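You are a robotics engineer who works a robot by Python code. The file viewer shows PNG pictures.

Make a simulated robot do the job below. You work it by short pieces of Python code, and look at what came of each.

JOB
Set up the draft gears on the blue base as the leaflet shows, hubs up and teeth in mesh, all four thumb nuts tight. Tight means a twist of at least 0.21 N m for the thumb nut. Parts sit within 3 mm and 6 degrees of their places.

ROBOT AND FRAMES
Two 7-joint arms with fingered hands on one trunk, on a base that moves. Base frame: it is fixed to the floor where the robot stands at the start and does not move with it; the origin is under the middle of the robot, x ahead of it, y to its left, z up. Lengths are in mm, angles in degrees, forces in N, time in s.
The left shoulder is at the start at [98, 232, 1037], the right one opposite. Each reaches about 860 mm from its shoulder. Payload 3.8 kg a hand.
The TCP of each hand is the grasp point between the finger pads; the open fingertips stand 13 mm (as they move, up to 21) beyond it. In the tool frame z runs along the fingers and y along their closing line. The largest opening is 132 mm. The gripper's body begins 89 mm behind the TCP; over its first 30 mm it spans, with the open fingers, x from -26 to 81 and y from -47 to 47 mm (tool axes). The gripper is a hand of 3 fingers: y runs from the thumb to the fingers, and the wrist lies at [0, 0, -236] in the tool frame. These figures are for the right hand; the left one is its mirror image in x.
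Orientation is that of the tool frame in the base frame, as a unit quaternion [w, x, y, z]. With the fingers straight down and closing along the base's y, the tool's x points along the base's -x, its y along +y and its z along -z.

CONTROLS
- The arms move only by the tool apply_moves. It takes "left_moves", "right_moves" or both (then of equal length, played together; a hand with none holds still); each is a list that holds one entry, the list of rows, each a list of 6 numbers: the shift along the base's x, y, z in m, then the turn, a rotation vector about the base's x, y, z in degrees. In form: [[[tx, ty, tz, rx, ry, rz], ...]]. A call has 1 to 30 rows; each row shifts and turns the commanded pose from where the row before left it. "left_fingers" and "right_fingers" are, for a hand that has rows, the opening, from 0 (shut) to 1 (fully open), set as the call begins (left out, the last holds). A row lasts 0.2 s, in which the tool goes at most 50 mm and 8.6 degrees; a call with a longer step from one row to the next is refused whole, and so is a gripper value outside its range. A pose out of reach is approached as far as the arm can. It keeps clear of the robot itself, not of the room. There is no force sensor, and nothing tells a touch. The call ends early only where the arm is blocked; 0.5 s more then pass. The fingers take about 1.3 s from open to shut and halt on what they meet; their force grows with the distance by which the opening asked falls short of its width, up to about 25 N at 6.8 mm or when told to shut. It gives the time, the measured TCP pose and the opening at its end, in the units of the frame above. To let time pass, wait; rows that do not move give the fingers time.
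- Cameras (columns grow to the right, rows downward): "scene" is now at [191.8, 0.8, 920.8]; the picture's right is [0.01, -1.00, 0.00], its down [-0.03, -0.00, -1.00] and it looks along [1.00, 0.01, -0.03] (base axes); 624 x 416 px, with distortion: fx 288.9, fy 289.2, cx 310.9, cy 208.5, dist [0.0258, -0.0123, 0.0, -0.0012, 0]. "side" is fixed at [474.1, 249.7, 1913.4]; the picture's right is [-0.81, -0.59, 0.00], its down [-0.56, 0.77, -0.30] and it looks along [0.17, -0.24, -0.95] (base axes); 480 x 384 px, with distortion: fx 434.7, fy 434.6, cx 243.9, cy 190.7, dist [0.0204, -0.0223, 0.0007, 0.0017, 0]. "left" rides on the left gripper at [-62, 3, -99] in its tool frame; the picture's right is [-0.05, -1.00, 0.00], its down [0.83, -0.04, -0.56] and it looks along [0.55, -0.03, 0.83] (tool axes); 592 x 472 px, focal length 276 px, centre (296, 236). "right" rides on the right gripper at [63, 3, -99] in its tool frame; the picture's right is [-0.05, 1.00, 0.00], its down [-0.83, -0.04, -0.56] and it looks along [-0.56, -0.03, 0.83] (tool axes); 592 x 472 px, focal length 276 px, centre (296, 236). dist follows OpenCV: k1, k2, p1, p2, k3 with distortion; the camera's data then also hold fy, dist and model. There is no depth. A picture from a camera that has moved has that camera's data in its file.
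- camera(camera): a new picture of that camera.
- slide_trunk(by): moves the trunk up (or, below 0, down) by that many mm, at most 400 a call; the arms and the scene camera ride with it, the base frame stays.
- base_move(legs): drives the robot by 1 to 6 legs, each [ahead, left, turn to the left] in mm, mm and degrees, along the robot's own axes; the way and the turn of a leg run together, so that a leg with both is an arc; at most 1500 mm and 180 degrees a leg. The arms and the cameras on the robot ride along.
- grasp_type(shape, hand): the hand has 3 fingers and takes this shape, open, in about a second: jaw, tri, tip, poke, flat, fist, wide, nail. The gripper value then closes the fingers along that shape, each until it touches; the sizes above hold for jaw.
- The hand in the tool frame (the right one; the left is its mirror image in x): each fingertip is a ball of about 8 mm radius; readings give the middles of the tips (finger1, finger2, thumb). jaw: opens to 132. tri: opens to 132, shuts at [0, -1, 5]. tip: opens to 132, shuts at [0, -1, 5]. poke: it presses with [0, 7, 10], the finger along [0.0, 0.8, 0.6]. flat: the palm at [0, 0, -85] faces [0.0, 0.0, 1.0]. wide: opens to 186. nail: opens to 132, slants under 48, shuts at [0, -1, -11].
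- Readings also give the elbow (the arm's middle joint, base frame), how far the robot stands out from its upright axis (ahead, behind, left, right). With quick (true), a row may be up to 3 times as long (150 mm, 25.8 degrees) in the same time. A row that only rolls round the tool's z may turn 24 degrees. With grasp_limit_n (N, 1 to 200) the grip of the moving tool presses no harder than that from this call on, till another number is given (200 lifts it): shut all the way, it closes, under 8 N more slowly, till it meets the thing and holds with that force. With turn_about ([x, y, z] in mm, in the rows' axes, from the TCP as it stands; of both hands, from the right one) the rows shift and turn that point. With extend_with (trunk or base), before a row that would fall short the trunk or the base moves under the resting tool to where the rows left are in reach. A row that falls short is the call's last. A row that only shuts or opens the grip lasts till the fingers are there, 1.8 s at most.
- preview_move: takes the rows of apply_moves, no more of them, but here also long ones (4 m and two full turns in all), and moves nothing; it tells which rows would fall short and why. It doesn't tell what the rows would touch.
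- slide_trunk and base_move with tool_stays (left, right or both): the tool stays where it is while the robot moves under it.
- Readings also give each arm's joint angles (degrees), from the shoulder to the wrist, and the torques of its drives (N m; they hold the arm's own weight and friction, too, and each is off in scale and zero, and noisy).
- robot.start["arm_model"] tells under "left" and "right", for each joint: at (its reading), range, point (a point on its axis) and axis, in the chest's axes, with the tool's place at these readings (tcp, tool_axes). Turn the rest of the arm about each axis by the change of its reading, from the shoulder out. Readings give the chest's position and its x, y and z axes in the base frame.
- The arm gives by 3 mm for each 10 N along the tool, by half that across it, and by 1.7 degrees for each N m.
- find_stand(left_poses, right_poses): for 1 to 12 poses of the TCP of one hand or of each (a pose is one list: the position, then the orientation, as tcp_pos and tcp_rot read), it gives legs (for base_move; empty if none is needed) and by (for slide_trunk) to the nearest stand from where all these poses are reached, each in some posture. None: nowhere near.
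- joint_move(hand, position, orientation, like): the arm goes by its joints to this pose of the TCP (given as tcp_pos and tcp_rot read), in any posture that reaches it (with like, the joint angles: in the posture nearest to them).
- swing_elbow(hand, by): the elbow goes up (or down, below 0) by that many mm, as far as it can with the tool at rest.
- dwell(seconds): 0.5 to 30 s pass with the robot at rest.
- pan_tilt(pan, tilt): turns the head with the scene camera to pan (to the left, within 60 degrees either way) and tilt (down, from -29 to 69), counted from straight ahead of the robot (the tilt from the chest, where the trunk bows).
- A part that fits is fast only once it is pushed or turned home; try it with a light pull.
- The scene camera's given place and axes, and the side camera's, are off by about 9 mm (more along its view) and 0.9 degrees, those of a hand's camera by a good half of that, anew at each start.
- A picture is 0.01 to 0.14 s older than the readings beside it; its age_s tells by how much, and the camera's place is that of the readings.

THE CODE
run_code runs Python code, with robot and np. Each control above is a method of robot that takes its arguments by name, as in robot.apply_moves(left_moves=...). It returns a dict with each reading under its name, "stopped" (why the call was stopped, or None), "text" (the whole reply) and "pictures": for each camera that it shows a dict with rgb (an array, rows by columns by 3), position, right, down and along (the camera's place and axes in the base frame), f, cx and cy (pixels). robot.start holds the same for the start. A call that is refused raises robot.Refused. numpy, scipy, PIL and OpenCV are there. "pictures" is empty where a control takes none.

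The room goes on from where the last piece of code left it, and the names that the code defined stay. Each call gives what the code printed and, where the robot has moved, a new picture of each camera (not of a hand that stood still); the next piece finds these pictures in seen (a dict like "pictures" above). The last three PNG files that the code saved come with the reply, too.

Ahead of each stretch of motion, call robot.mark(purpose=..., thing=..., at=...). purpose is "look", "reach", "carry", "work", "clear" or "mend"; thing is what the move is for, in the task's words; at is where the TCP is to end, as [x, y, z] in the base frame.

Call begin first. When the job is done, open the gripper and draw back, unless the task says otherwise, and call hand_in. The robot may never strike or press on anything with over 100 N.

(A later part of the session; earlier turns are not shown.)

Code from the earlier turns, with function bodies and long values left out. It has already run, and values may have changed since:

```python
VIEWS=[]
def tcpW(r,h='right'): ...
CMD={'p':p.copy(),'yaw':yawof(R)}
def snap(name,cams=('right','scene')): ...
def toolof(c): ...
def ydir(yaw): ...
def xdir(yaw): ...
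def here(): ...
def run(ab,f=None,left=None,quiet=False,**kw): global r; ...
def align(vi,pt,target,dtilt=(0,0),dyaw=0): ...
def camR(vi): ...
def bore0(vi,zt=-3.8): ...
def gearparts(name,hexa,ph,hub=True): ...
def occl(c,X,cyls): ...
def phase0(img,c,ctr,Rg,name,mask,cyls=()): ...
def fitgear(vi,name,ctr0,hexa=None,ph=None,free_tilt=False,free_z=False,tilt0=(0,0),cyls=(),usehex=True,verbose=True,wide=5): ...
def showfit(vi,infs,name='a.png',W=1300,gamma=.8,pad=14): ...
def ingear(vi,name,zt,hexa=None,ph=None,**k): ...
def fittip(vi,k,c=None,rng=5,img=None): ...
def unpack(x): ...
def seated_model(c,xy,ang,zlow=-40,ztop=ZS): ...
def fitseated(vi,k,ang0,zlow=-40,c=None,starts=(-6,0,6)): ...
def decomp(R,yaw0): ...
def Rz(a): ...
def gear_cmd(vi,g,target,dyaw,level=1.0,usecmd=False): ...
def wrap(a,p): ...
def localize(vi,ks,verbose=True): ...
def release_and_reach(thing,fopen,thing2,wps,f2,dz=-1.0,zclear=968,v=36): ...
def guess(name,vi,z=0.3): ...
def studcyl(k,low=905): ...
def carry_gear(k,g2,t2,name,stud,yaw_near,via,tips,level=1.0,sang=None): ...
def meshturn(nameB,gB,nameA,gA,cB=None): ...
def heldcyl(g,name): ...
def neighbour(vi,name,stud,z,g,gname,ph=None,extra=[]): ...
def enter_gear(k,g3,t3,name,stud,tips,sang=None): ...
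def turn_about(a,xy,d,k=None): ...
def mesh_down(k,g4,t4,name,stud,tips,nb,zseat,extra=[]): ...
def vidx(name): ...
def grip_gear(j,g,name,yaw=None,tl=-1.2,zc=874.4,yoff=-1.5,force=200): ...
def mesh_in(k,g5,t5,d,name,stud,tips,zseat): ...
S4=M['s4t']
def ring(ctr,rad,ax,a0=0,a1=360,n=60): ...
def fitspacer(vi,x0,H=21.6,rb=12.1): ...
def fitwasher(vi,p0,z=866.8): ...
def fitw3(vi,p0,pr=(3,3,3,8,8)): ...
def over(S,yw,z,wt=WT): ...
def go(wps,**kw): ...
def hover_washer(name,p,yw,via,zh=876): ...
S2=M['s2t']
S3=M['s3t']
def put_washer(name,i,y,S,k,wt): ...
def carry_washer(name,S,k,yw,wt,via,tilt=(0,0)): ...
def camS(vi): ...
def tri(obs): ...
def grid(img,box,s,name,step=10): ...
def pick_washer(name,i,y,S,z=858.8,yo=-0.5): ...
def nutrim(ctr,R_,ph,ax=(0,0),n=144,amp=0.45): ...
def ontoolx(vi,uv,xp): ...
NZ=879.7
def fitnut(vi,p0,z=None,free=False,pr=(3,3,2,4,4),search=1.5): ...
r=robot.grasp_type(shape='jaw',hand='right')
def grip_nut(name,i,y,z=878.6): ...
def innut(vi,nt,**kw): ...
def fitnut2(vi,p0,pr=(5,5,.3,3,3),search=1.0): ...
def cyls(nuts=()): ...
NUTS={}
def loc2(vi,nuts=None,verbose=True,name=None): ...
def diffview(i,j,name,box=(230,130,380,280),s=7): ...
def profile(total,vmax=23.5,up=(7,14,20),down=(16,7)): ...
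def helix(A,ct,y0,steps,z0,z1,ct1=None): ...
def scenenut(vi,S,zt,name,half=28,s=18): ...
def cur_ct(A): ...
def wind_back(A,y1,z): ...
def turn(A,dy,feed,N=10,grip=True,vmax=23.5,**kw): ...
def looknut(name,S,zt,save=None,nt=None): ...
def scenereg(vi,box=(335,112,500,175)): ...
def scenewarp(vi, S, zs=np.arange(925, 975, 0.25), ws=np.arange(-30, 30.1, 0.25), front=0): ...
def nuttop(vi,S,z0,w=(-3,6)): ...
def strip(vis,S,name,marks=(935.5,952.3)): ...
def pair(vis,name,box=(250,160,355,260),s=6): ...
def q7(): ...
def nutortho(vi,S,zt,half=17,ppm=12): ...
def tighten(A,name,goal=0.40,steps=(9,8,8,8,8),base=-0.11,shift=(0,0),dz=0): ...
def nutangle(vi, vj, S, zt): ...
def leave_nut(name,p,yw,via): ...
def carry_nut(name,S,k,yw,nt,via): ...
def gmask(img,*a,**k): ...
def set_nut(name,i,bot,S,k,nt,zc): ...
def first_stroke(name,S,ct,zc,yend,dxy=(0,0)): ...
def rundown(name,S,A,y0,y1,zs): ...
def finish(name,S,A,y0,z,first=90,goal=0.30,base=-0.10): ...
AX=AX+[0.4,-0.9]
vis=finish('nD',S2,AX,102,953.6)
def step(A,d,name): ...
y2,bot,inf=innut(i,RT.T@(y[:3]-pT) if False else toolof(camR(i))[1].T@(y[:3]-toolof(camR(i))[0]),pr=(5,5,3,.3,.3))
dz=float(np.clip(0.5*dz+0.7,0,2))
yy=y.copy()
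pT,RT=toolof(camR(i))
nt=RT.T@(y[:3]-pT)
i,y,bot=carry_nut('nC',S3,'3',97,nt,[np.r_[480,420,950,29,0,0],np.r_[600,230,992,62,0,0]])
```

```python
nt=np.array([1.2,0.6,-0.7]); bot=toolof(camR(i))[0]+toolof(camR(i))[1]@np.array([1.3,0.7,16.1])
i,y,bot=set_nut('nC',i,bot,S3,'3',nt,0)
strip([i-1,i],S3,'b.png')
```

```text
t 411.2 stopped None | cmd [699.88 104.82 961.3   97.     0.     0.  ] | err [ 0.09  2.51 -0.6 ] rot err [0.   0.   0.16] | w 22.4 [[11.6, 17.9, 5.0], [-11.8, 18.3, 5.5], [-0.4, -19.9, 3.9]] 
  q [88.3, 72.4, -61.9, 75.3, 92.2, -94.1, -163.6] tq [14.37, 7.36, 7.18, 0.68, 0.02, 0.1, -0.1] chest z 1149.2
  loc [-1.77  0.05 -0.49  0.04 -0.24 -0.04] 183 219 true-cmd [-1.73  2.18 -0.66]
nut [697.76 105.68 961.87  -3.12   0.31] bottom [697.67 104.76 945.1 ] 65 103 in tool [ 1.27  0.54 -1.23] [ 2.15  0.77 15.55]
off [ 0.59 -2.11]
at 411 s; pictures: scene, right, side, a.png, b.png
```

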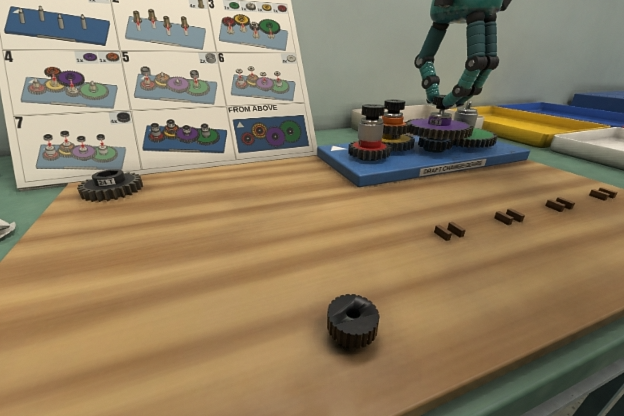

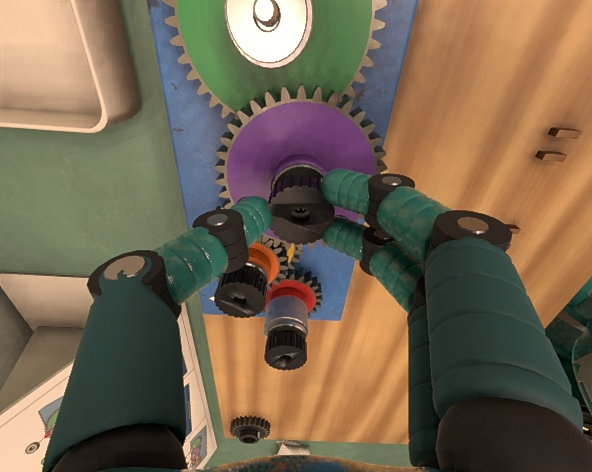

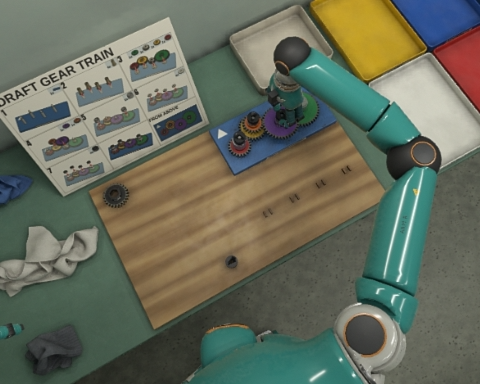

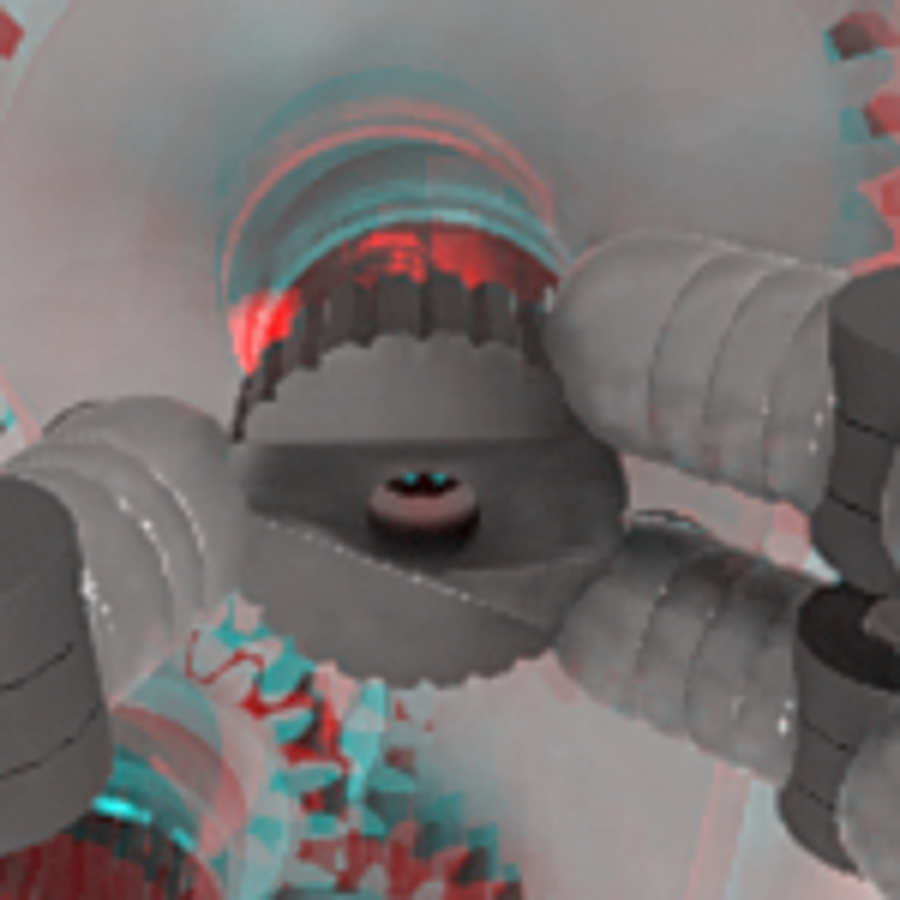

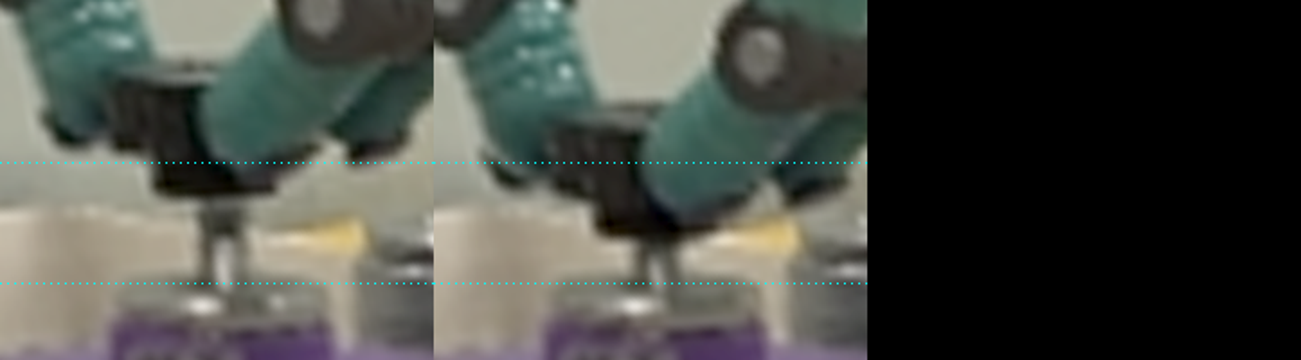

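```python
AX,j=first_stroke('nC',S3,np.array([1.1,0.6]),956.7,-231,dxy=(-0.5,0.9))
print(AX-S3[:2])
i,y=looknut('nC stroke1',S3,957,'a.png'); print(nuttop(i,S3,955.4))
strip([j-1,j,i],S3,'b.png')
```

```text
t 411.9 stopped None | cmd [699.38 105.72 956.7   97.     0.     0.  ] | err [-0.71  1.33  1.6 ] rot err [ 0.1  -0.06  0.16] | w 22.4 [[11.6, 17.9, 5.0], [-11.8, 18.3, 5.5], [-0.4, -19.9, 3.9]] 
  q [88.0, 72.4, -61.9, 75.5, 92.1, -93.8, -163.4] tq [13.41, 6.08, 6.7, 0.84, 0.72, 0.02, -0.17] chest z 1149.3
t 415.9 stopped None | cmd [ 698.69  105.79  956.4  -231.      0.      0.  ] | err [ 0.42  1.25 -0.3 ] rot err [-0.14 -0.09 -0.05] | w 22.4 [[11.6, 17.9, 5.0], [-11.8, 18.3, 5.5], [-0.4, -19.9, 3.9]] 
  q [91.4, 73.5, -68.1, 76.0, 95.0, -91.0, 164.8] tq [13.34, 5.47, 6.98, 1.17, 0.72, -0.19, -0.1] chest z 1149.3
q7 (-0.1, np.float64(-0.05))
[ 1.84 -2.31]
  loc [-0.92  0.38 -0.14  0.34  0.44  0.96] 175 200 true-cmd [-1.25  1.75  0.4 ]
  nut [  1.14  -1.19 957.56   0.97   1.26] 71 106 in tool [ 1.93  0.6  -0.77]
955.7416666666667
at 416 s; pictures: scene, right, side, a.png, b.png
```

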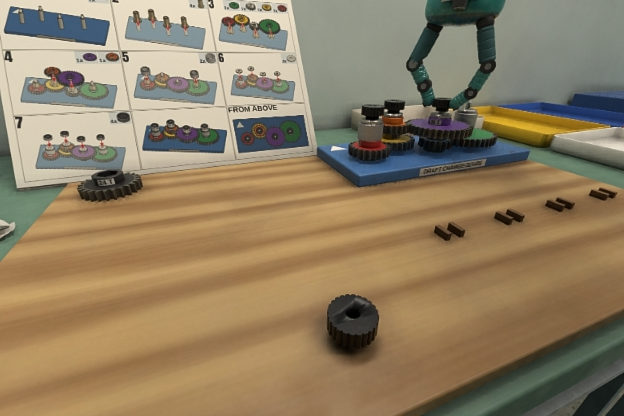

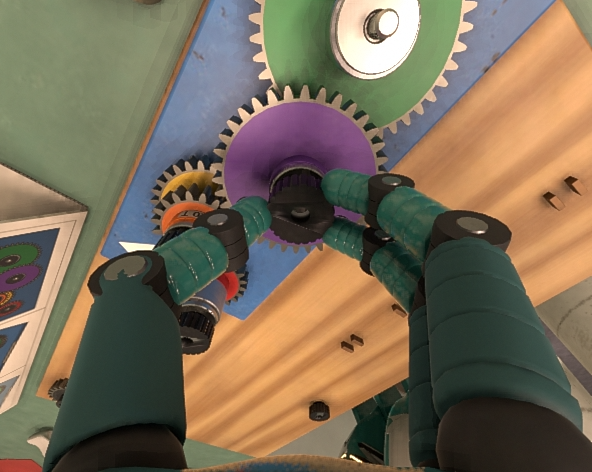

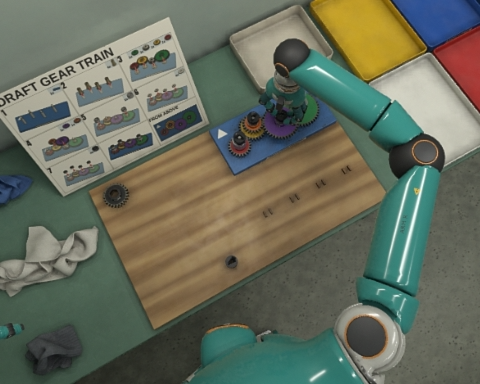

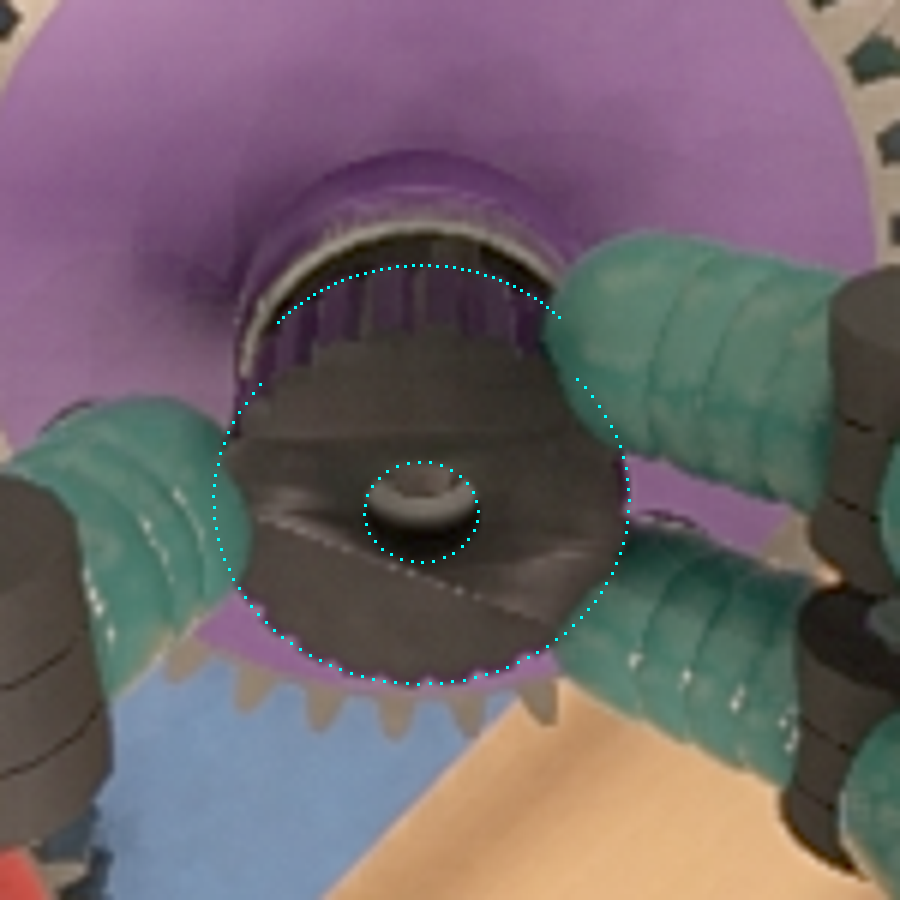

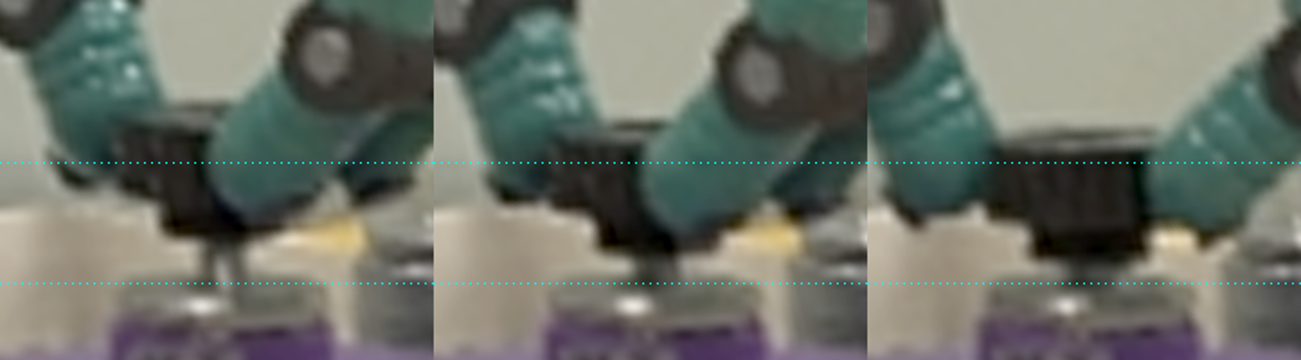

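```python
vis=rundown('nC',S3,AX,98,-231,(956.4,955.3,954.2))
pair(vis[-4:],'b.png',s=5); strip(vis[1::2],S3,'a.png')
```

```text
t 420.8 stopped None | cmd [699.85 105.09 956.4   98.     0.     0.  ] | err [-0.25  2.07 -0.7 ] rot err [ 0.05 -0.16  0.31] | w 35.3 [[12.0, 25.1, 5.2], [-11.8, 24.2, 5.0], [0.4, -26.0, 3.8]] 
  q [88.9, 72.9, -63.2, 76.0, 92.8, -93.0, -164.7] tq [14.76, 7.69, 7.28, 0.45, 0.17, -0.02, -0.18] chest z 1147.0
t 425.8 stopped None | cmd [ 699.44  105.49  955.15 -231.      0.      0.  ] | err [-0.13  2.53 -1.25] rot err [ 0.    0.   -0.21] | w 21.9 [[11.9, 18.7, 5.1], [-12.6, 18.1, 5.0], [-0.3, -20.5, 4.3]] 
  q [91.5, 73.6, -68.2, 76.1, 95.1, -90.9, 164.9] tq [13.87, 7.2, 7.43, 0.35, 0.13, 0.03, -0.07] chest z 1147.4
  loc [-0.97 -1.   -0.96  0.11  0.47  0.7 ] 181 206 true-cmd [-1.92  2.8  -0.58]
  nut [  1.34  -1.23 956.88  -0.21   0.98] 80 107 in tool [ 2.6   1.03 -2.32]
  top 954.88 q7 (-0.07, np.float64(-0.21))
t 430.6 stopped None | cmd [699.85 105.09 955.3   98.     0.     0.  ] | err [ 0.08  2.78 -1.9 ] rot err [0.05 0.1  0.47] | w 34.6 [[11.8, 24.7, 5.1], [-11.5, 25.1, 5.3], [0.2, -26.2, 4.2]] 
  q [88.2, 72.3, -62.8, 75.5, 92.5, -93.2, -164.7] tq [13.86, 8.22, 7.31, 0.57, 0.03, 0.13, -0.16] chest z 1147.9
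t 435.3 stopped None | cmd [ 699.44  105.49  954.05 -231.      0.      0.  ] | err [ 0.01  2.92 -2.35] rot err [0.05 0.22 0.27] | w 21.5 [[11.9, 18.6, 5.6], [-12.2, 17.3, 5.4], [-0.3, -18.8, 3.5]] 
  q [91.8, 73.5, -68.9, 75.9, 95.5, -90.4, 164.4] tq [15.08, 5.77, 7.79, 0.25, 0.37, 0.5, -0.17] chest z 1146.1
  loc [-0.31 -0.6  -1.66  0.19  0.36 -0.03] 191 218 true-cmd [-1.71  3.23 -1.45]
  nut [  1.27  -1.33 955.82  -0.14   0.38] 70 105 in tool [ 2.83  1.56 -3.24]
  top 953.26 q7 (-0.17, np.float64(0.27))
t 440.2 stopped None | cmd [699.85 105.09 954.2   98.     0.     0.  ] | err [ 0.62  2.59 -2.  ] rot err [ 0.2  -0.11  0.56] | w 34.5 [[12.3, 25.6, 4.9], [-12.0, 24.7, 4.6], [0.1, -25.5, 4.2]] 
  q [88.9, 72.9, -63.6, 75.9, 93.0, -92.6, -164.7] tq [14.68, 7.1, 7.21, 0.06, 0.18, -0.03, -0.16] chest z 1145.9
t 445.2 stopped None | cmd [ 699.44  105.49  952.95 -231.      0.      0.  ] | err [-0.25  3.02 -1.25] rot err [0.16 0.2  0.11] | w 21.6 [[12.1, 19.6, 4.5], [-11.7, 18.7, 4.9], [-0.1, -19.1, 3.6]] 
  q [91.0, 73.0, -68.3, 75.5, 95.1, -90.5, 164.5] tq [14.67, 7.13, 7.44, -0.7, -0.35, 0.36, -0.1] chest z 1147.7
  loc [-0.84  0.1  -1.59  0.15  0.29  0.51] 192 217 true-cmd [-1.64  3.66 -1.41]
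  nut [  0.71  -0.86 953.55   0.65   1.38] 69 96 in tool [ 2.4   2.04 -2.02]
  top 952.08 q7 (-0.1, np.float64(0.11))
at 445 s; pictures: scene, right, side, b.png, a.png
```

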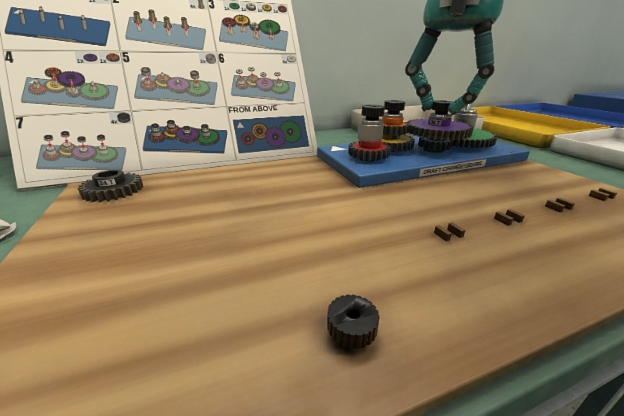

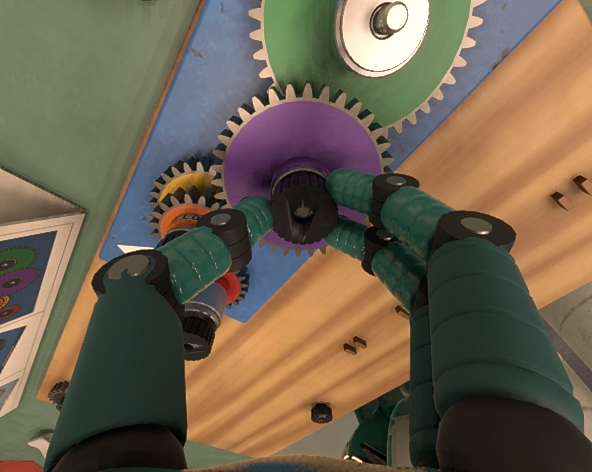

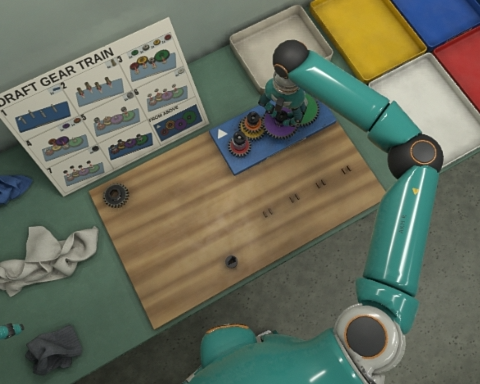

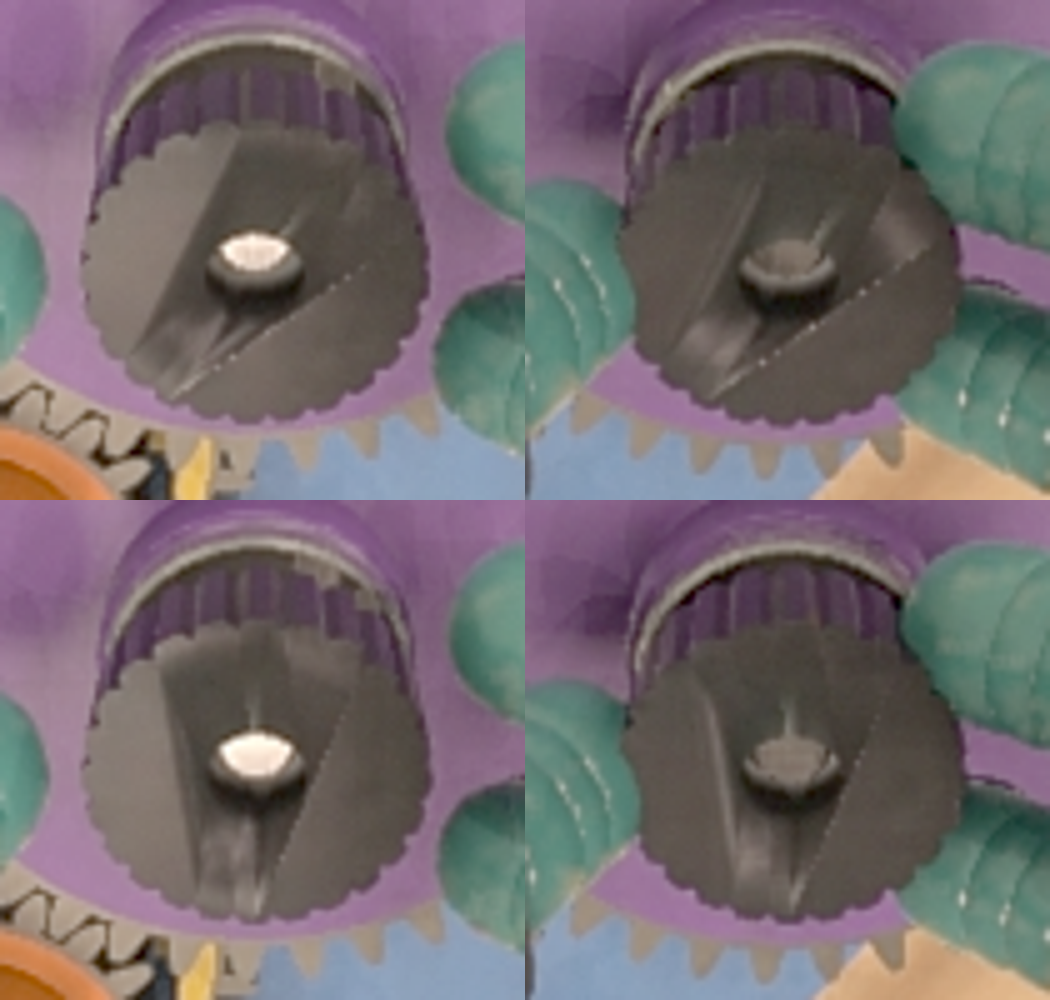

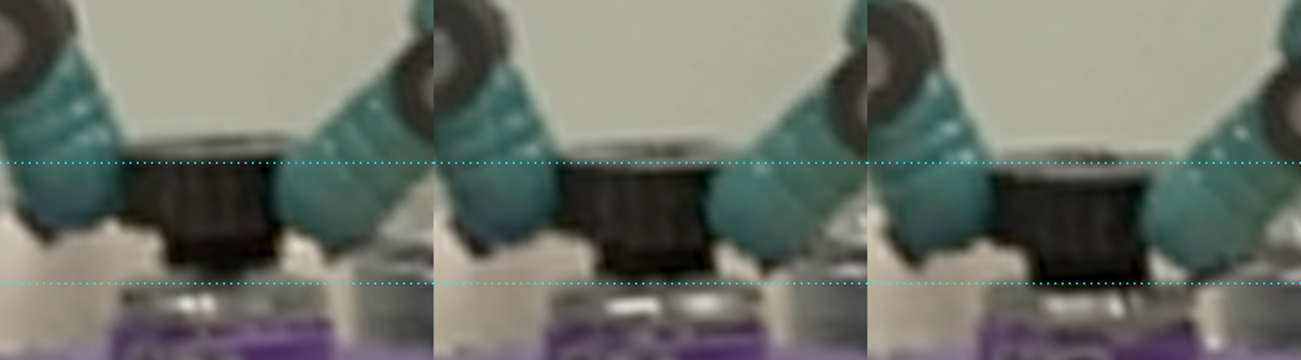

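```python
AX=AX+[0.4,-0.9]
vis=finish('nC',S3,AX,98,953.6,first=155,goal=0.34,base=-0.085)
for v in vis[-4:]: print(round(VIEWS[v][4]),nutangle(vis[-4],v,S3,953))
pair(vis[-4:],'b.png',s=5)
```

```text
t 450.2 stopped None | cmd [700.25 104.19 953.6   98.     0.     0.  ] | err [-0.4   3.86 -1.  ] rot err [0.   0.   0.31] | w 33.8 [[12.1, 24.7, 5.0], [-12.4, 25.4, 4.8], [0.3, -26.1, 4.0]] 
  q [88.6, 72.7, -63.7, 75.8, 92.8, -92.4, -164.6] tq [14.0, 8.07, 7.22, 0.45, 0.07, 0.12, -0.1] chest z 1147.9
  yaw -57.00000000000006 q7 (0.02, np.float64(0.25)) T 0.11 err [-1.3  1.8 -1.1] w 22.2 [0.1, 1.21]
  yaw -72.00000000000006 q7 (0.1, np.float64(0.17)) T 0.18 err [-1.5  1.8 -1.1] w 22.2 [0.16, 1.0]
  yaw -81.00000000000006 q7 (0.11, np.float64(0.45)) T 0.20 err [-0.1  1.8 -2.7] w 22.2 [0.05, 0.8]
  yaw -90.00000000000006 q7 (0.24, np.float64(0.65)) T 0.33 err [-0.3  1.9 -2.5] w 22.2 [-0.2, 1.02]
  yaw -99.00000000000006 q7 (0.31, np.float64(0.76)) T 0.40 err [-1.1  2.5 -2.1] w 22.3 [-0.18, 0.78]
-72 (np.float64(0.0), np.float32(1.0000001))
-81 (np.float64(-7.0), np.float32(0.865133))
-90 (np.float64(-14.0), np.float32(0.7288531))
-99 (np.float64(-21.0), np.float32(0.6130609))
at 456 s; pictures: scene, right, side, b.png
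```

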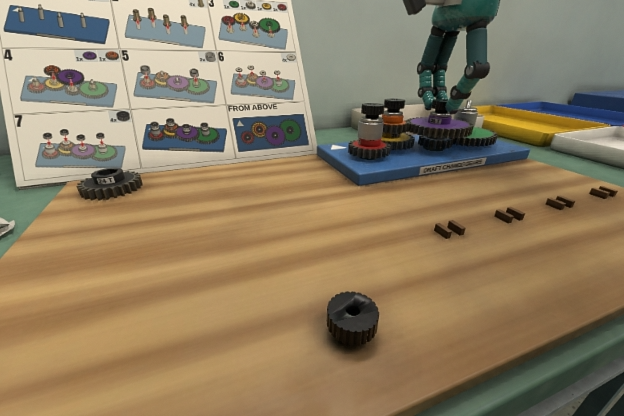

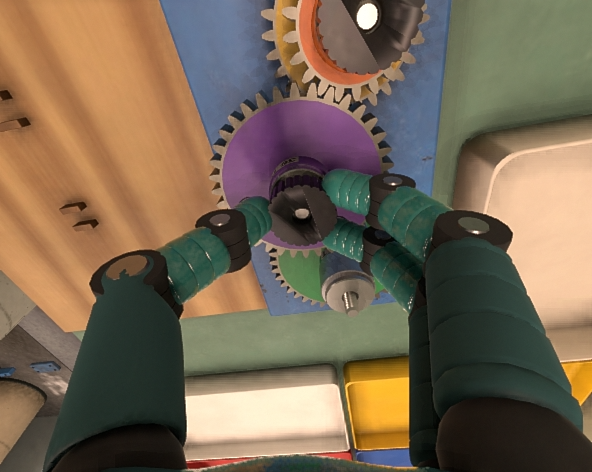

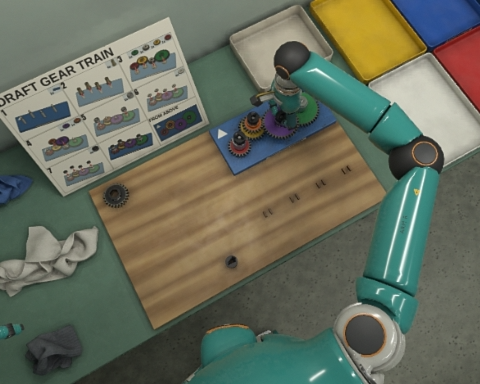

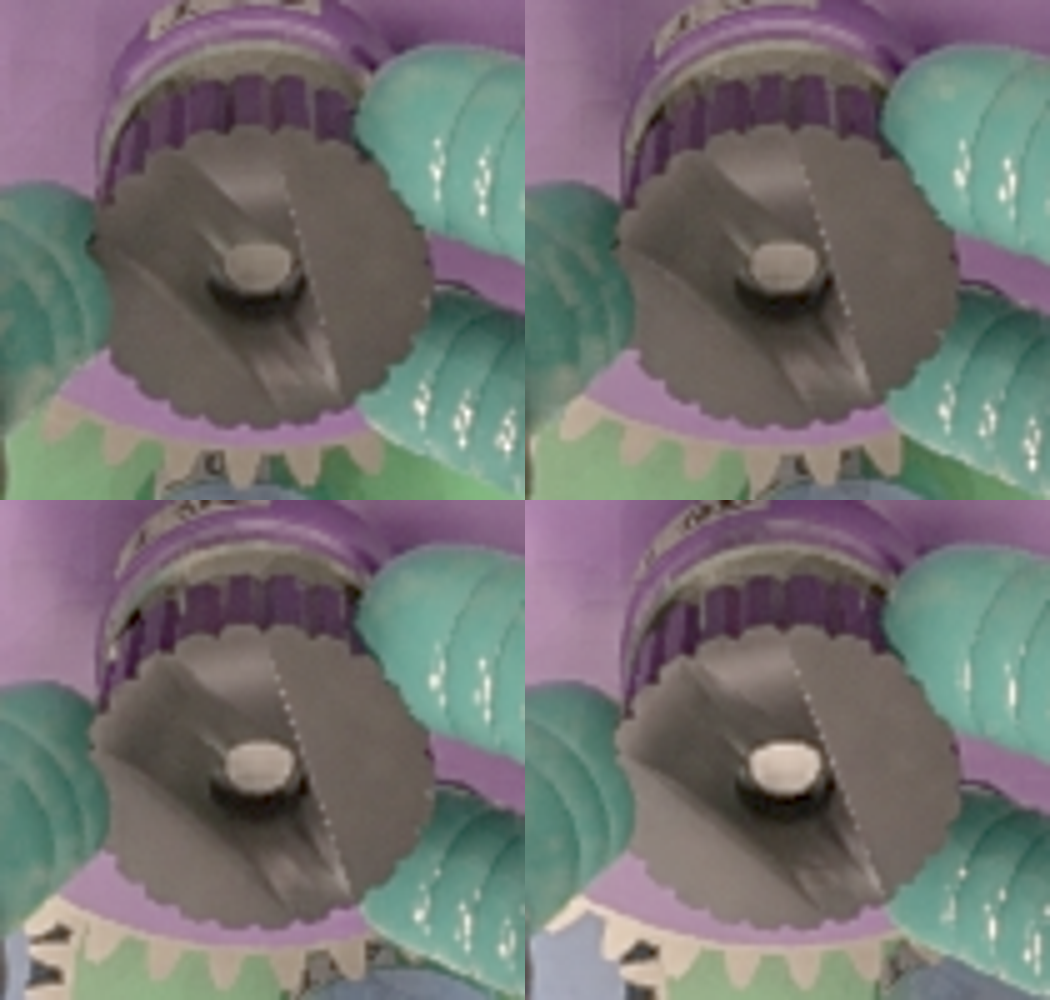

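```python
NUTS['3']=(S3[:2],953)
i,y=leave_nut('nC',np.r_[452.3,379.5],12,[np.r_[505,325,975,-20,0,0]])
y2,bot,inf=innut(i,toolof(camR(i))[1].T@(y[:3]-toolof(camR(i))[0]),pr=(5,5,3,.3,.3)); print('dz',y2[2]-NZ)
```

```text
t 461.2 stopped None | cmd [452.61 378.03 903.    12.     0.     0.  ] | err [-3.68  4.62 -4.  ] rot err [0.07 0.15 0.33] | w 36.7 [[12.7, 26.0, 4.7], [-11.9, 25.6, 4.8], [-0.5, -27.3, 3.8]] 
  q [89.4, 55.6, -69.1, 135.9, 85.8, -90.2, -2.7] tq [12.05, 5.01, 6.36, 1.25, 0.05, 0.17, -0.1] chest z 1148.9
[451.98 381.49 882.78  -0.     0.  ] 97 127 in tool [-0.47 -1.47 19.08] [451.24 382.83 901.86]
nut [451.75 381.46 883.07   0.13  -0.33] bottom [451.85 381.5  866.27] 117 150 in tool [-0.24 -1.45 18.79] [-0.38 -1.43 35.59]
dz 3.372874349912763
at 461 s; pictures: scene, right, side, a.png
```

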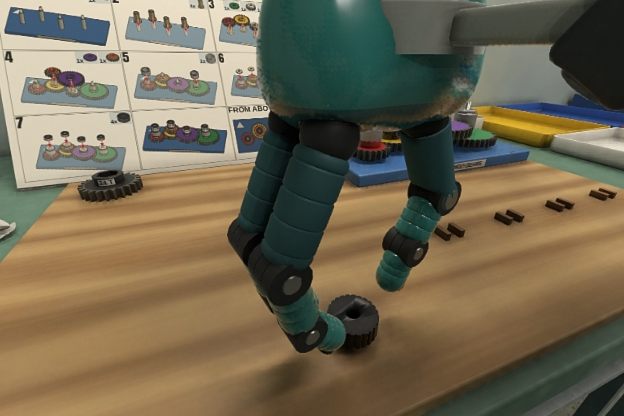

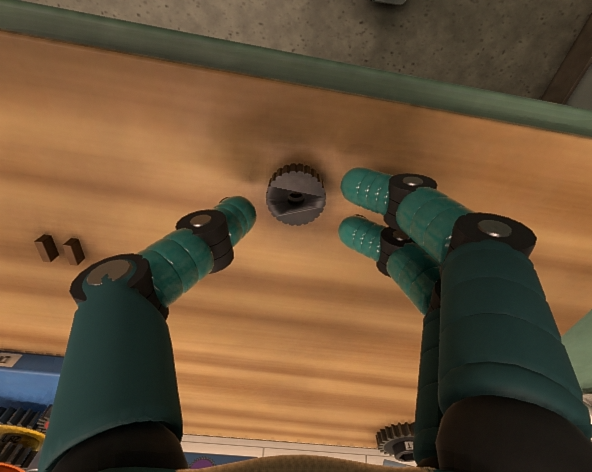

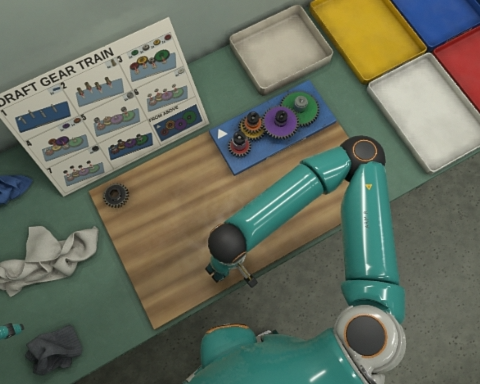

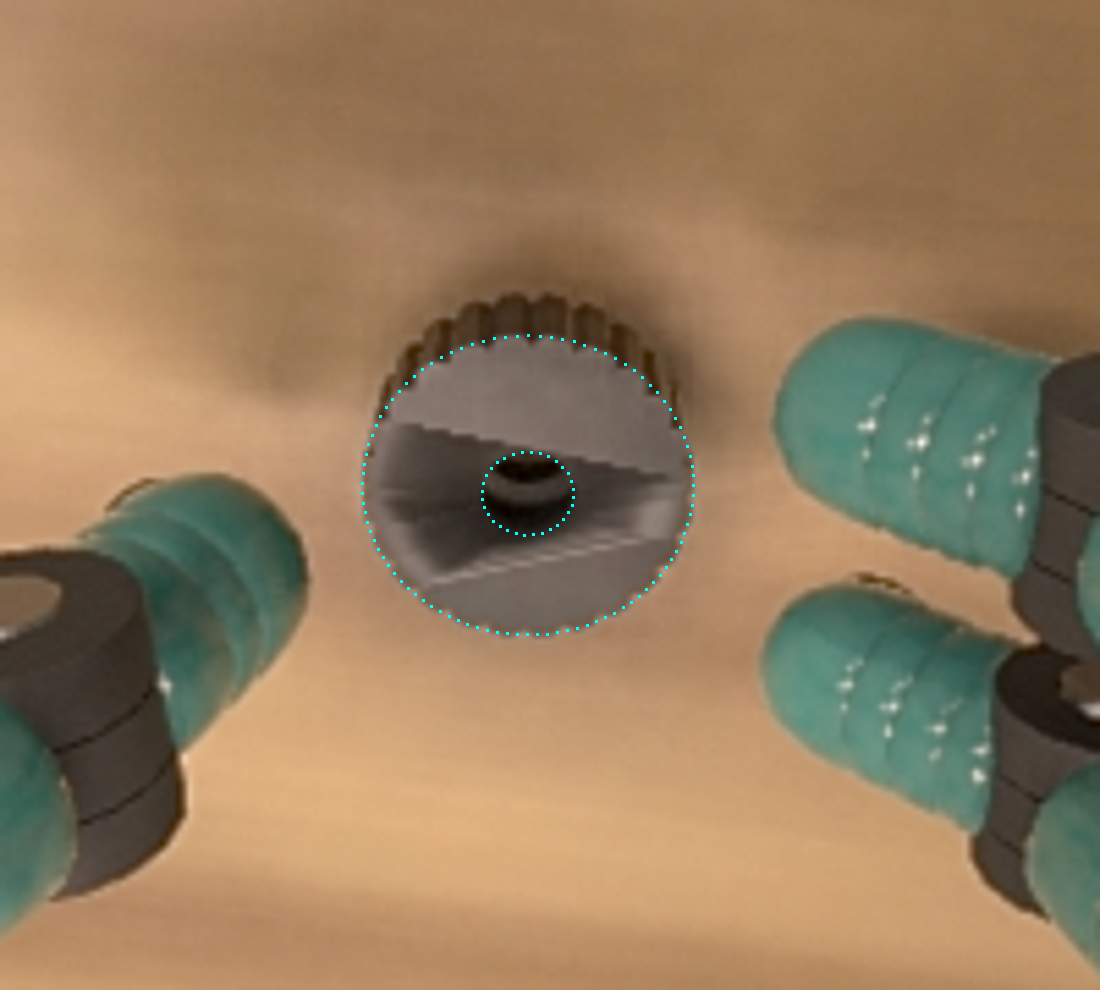

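```python
CMD['p']=CMD['p']+[-2.0,4.0,-3.3]
yy=y.copy(); yy[:2]+=0.3*ydir(12)[:2]-0.3*xdir(12)[:2]
i,nt=grip_nut('nB',i,yy,z=879.5)
y,bot,inf=innut(i,np.r_[nt[:2],-0.5],pr=(5,5,.6,3,3)); pT,RT=toolof(camR(i)); nt=RT.T@(y[:3]-pT)
assert 19<r['right_width']<25 and np.abs(y[3:5]).max()<3.5
i,y,bot=carry_nut('nB',S4,'4',81,nt,[np.r_[470,358,950,18,0,0],np.r_[590,170,995,48,0,0],np.r_[680,70,995,70,0,0]])
```

```text
t 463.5 stopped None | cmd [451.89 379.58 879.5   12.     0.     0.  ] | err [1.85 0.15 0.8 ] rot err [0.11 0.04 0.2 ] | w 23.7 [[11.6, 20.0, 4.8], [-11.7, 18.4, 4.6], [0.1, -19.6, 4.0]] 
  q [87.2, 55.4, -70.7, 135.1, 82.4, -89.1, -3.8] tq [11.92, 4.36, 6.52, 1.28, 0.09, 0.06, -0.13] chest z 1148.9
[450.74 381.69 880.44   1.22  -1.46] 61 87 in tool [ 2.32  1.26 -0.25] [453.27 380.95 880.18]
nut [450.3  381.56 881.17   1.1   -0.77] bottom [450.53 381.88 864.37] 88 118 in tool [ 2.77  1.23 -0.98] [ 2.47  1.46 15.82]
t 467.8 stopped None | cmd [716.  39. 967.  81.   0.   0.] | err [ 1.32 -0.67  1.7 ] rot err [ 0.09 -0.07  0.25] | w 23.2 [[12.0, 18.8, 5.4], [-12.0, 17.3, 5.2], [0.4, -19.2, 4.4]] 
  q [88.4, 71.2, -60.0, 59.9, 89.8, -95.9, -162.2] tq [14.33, 8.42, 6.46, 0.87, 0.04, 0.13, -0.1] chest z 1148.4
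  loc [-2.95  1.47  0.51  0.07 -0.21 -0.03] 205 257 true-cmd [-0.46 -0.32  1.31]
nut [713.72  36.03 969.04   3.63  -0.86] bottom [713.97  37.09 952.28] 76 104 in tool [ 2.89  1.4  -0.74] [ 1.84  1.38 16.03]
[-0.93  0.01]
at 468 s; pictures: scene, right, side, b.png, a.png
```

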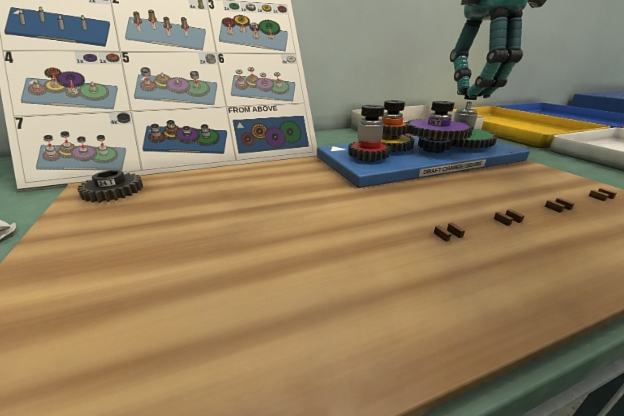

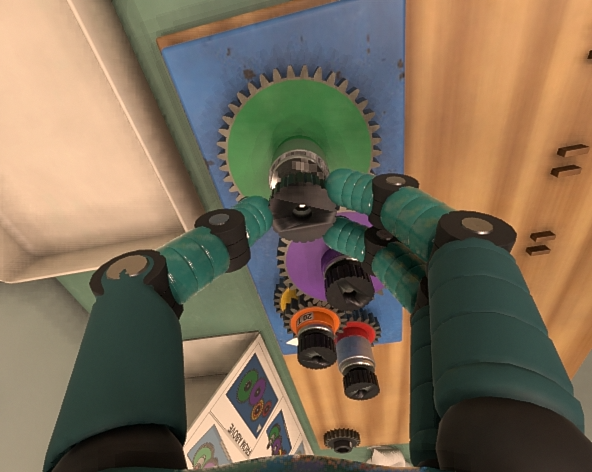

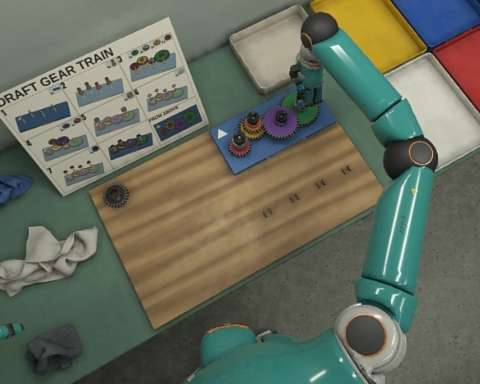

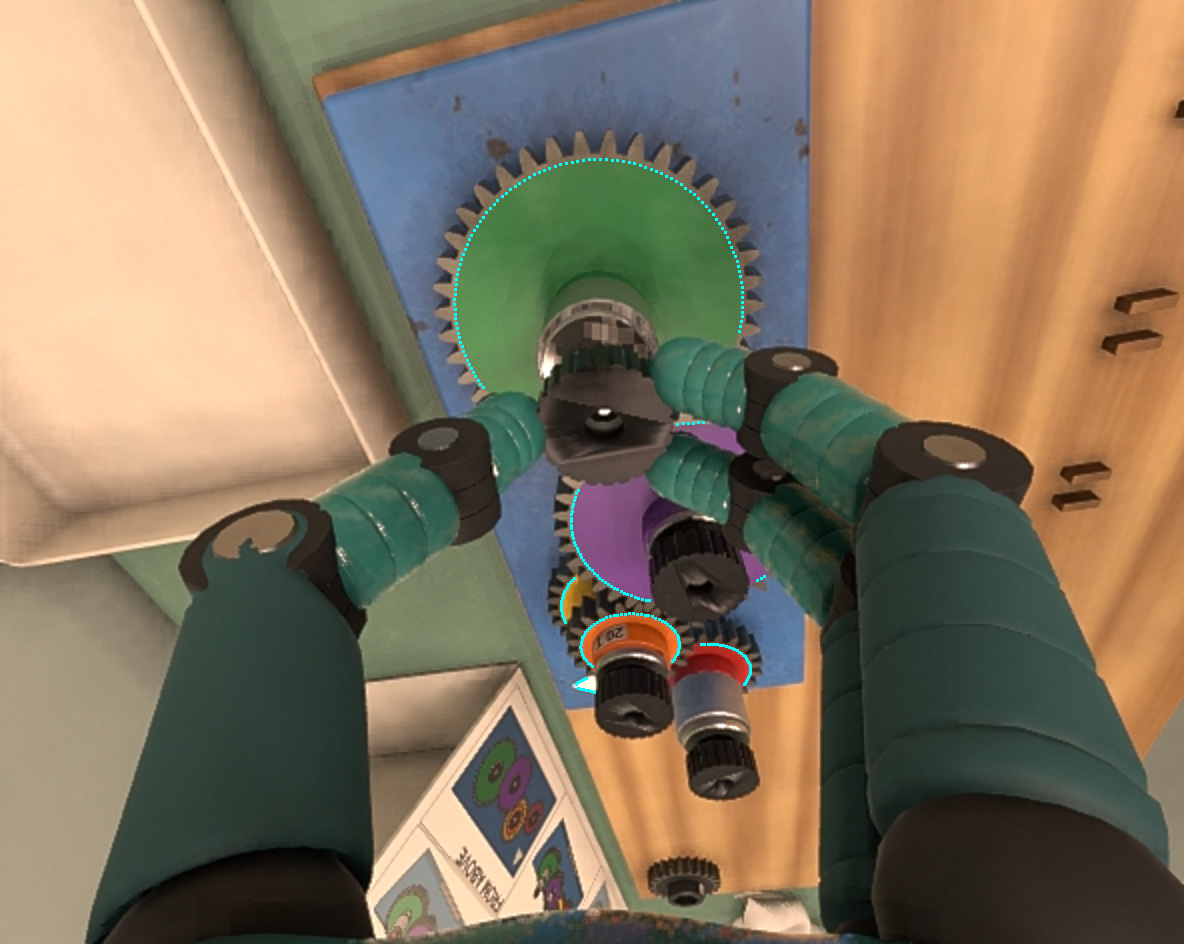

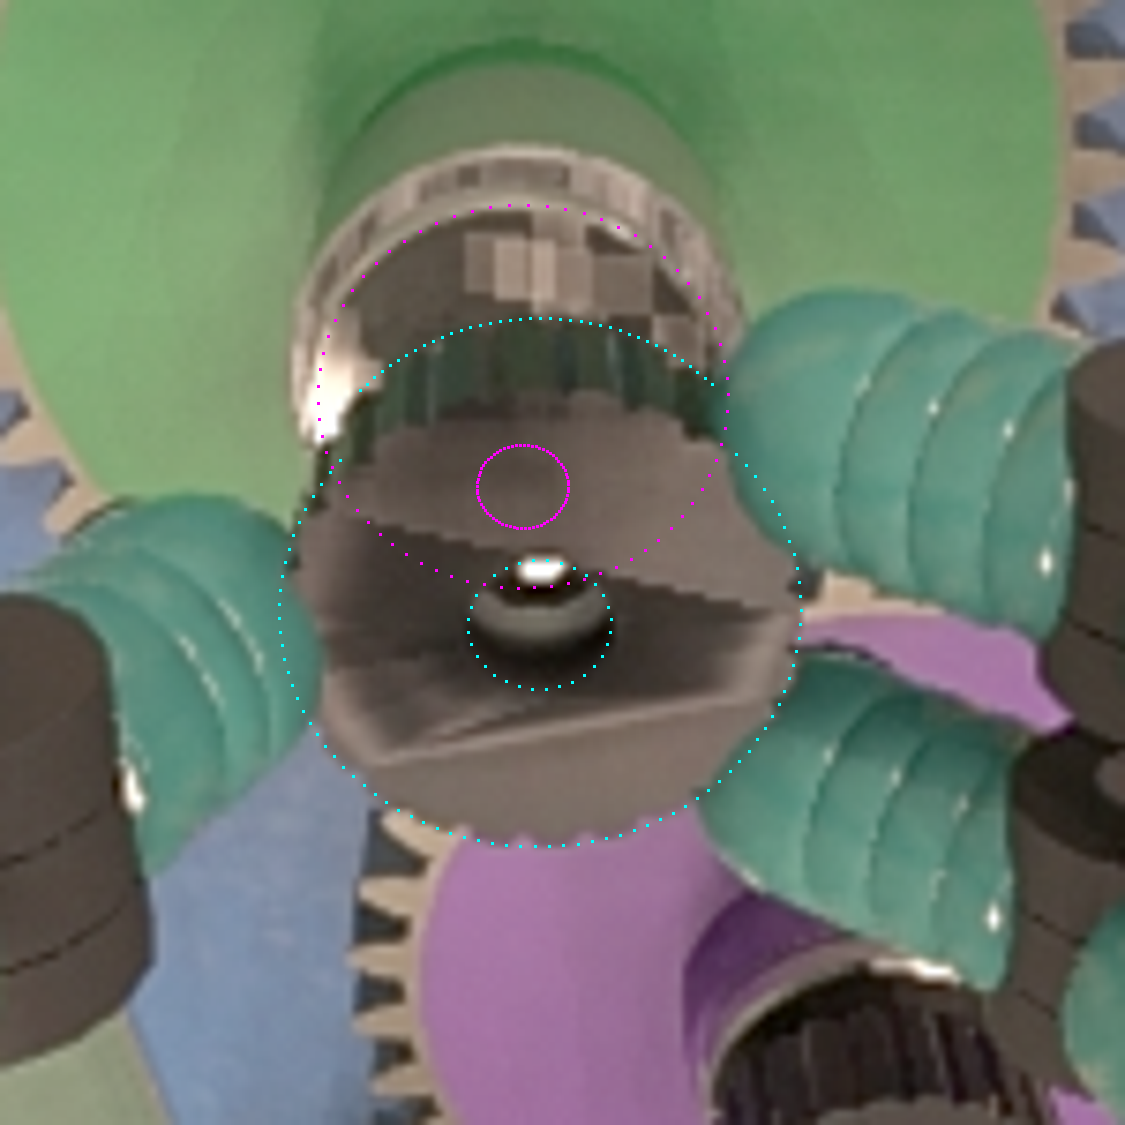

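```python
nt=np.array([2.6,1.35,-0.5]); bot=toolof(camR(i))[0]+toolof(camR(i))[1]@np.array([2.1,1.4,16.2])
b=align(i,bot,[S4[0],S4[1],950.6]); i0=i
run([b]+[b+[0,0,z,0,0,0] for z in (-1.5,-3.2,-5.2)])
i=snap('nB on tip'); NUTS['4']=(S4[:2],963); loc2(i); y,bot,inf=innut(i,nt); print('off',bot[:2]-S4[:2])
diffview(i0,i,'a.png',s=6); strip([i0,i],S4,'b.png')
```

```text
t 469.0 stopped None | cmd [716.99  39.24 960.3   81.     0.     0.  ] | err [ 1.93 -1.7   1.7 ] rot err [ 0.09 -0.07  0.09] | w 23.2 [[12.0, 18.8, 5.4], [-12.0, 17.3, 5.2], [0.4, -19.2, 4.4]] 
  q [87.7, 70.8, -60.0, 59.6, 89.6, -95.1, -162.2] tq [14.94, 7.86, 6.55, 0.79, 0.09, 0.12, -0.17] chest z 1148.4
  loc [-4.03  0.54  0.79  0.05 -0.3  -0.07] 214 262 true-cmd [-0.05 -0.5   1.2 ]
nut [715.11  35.9  962.58   2.53  -1.23] bottom [715.47  36.64 945.8 ] 71 101 in tool [ 3.09  1.36 -1.1 ] [ 2.33  1.23 15.68]
off [ 0.57 -0.44]
at 469 s; pictures: scene, right, side, a.png, b.png
```

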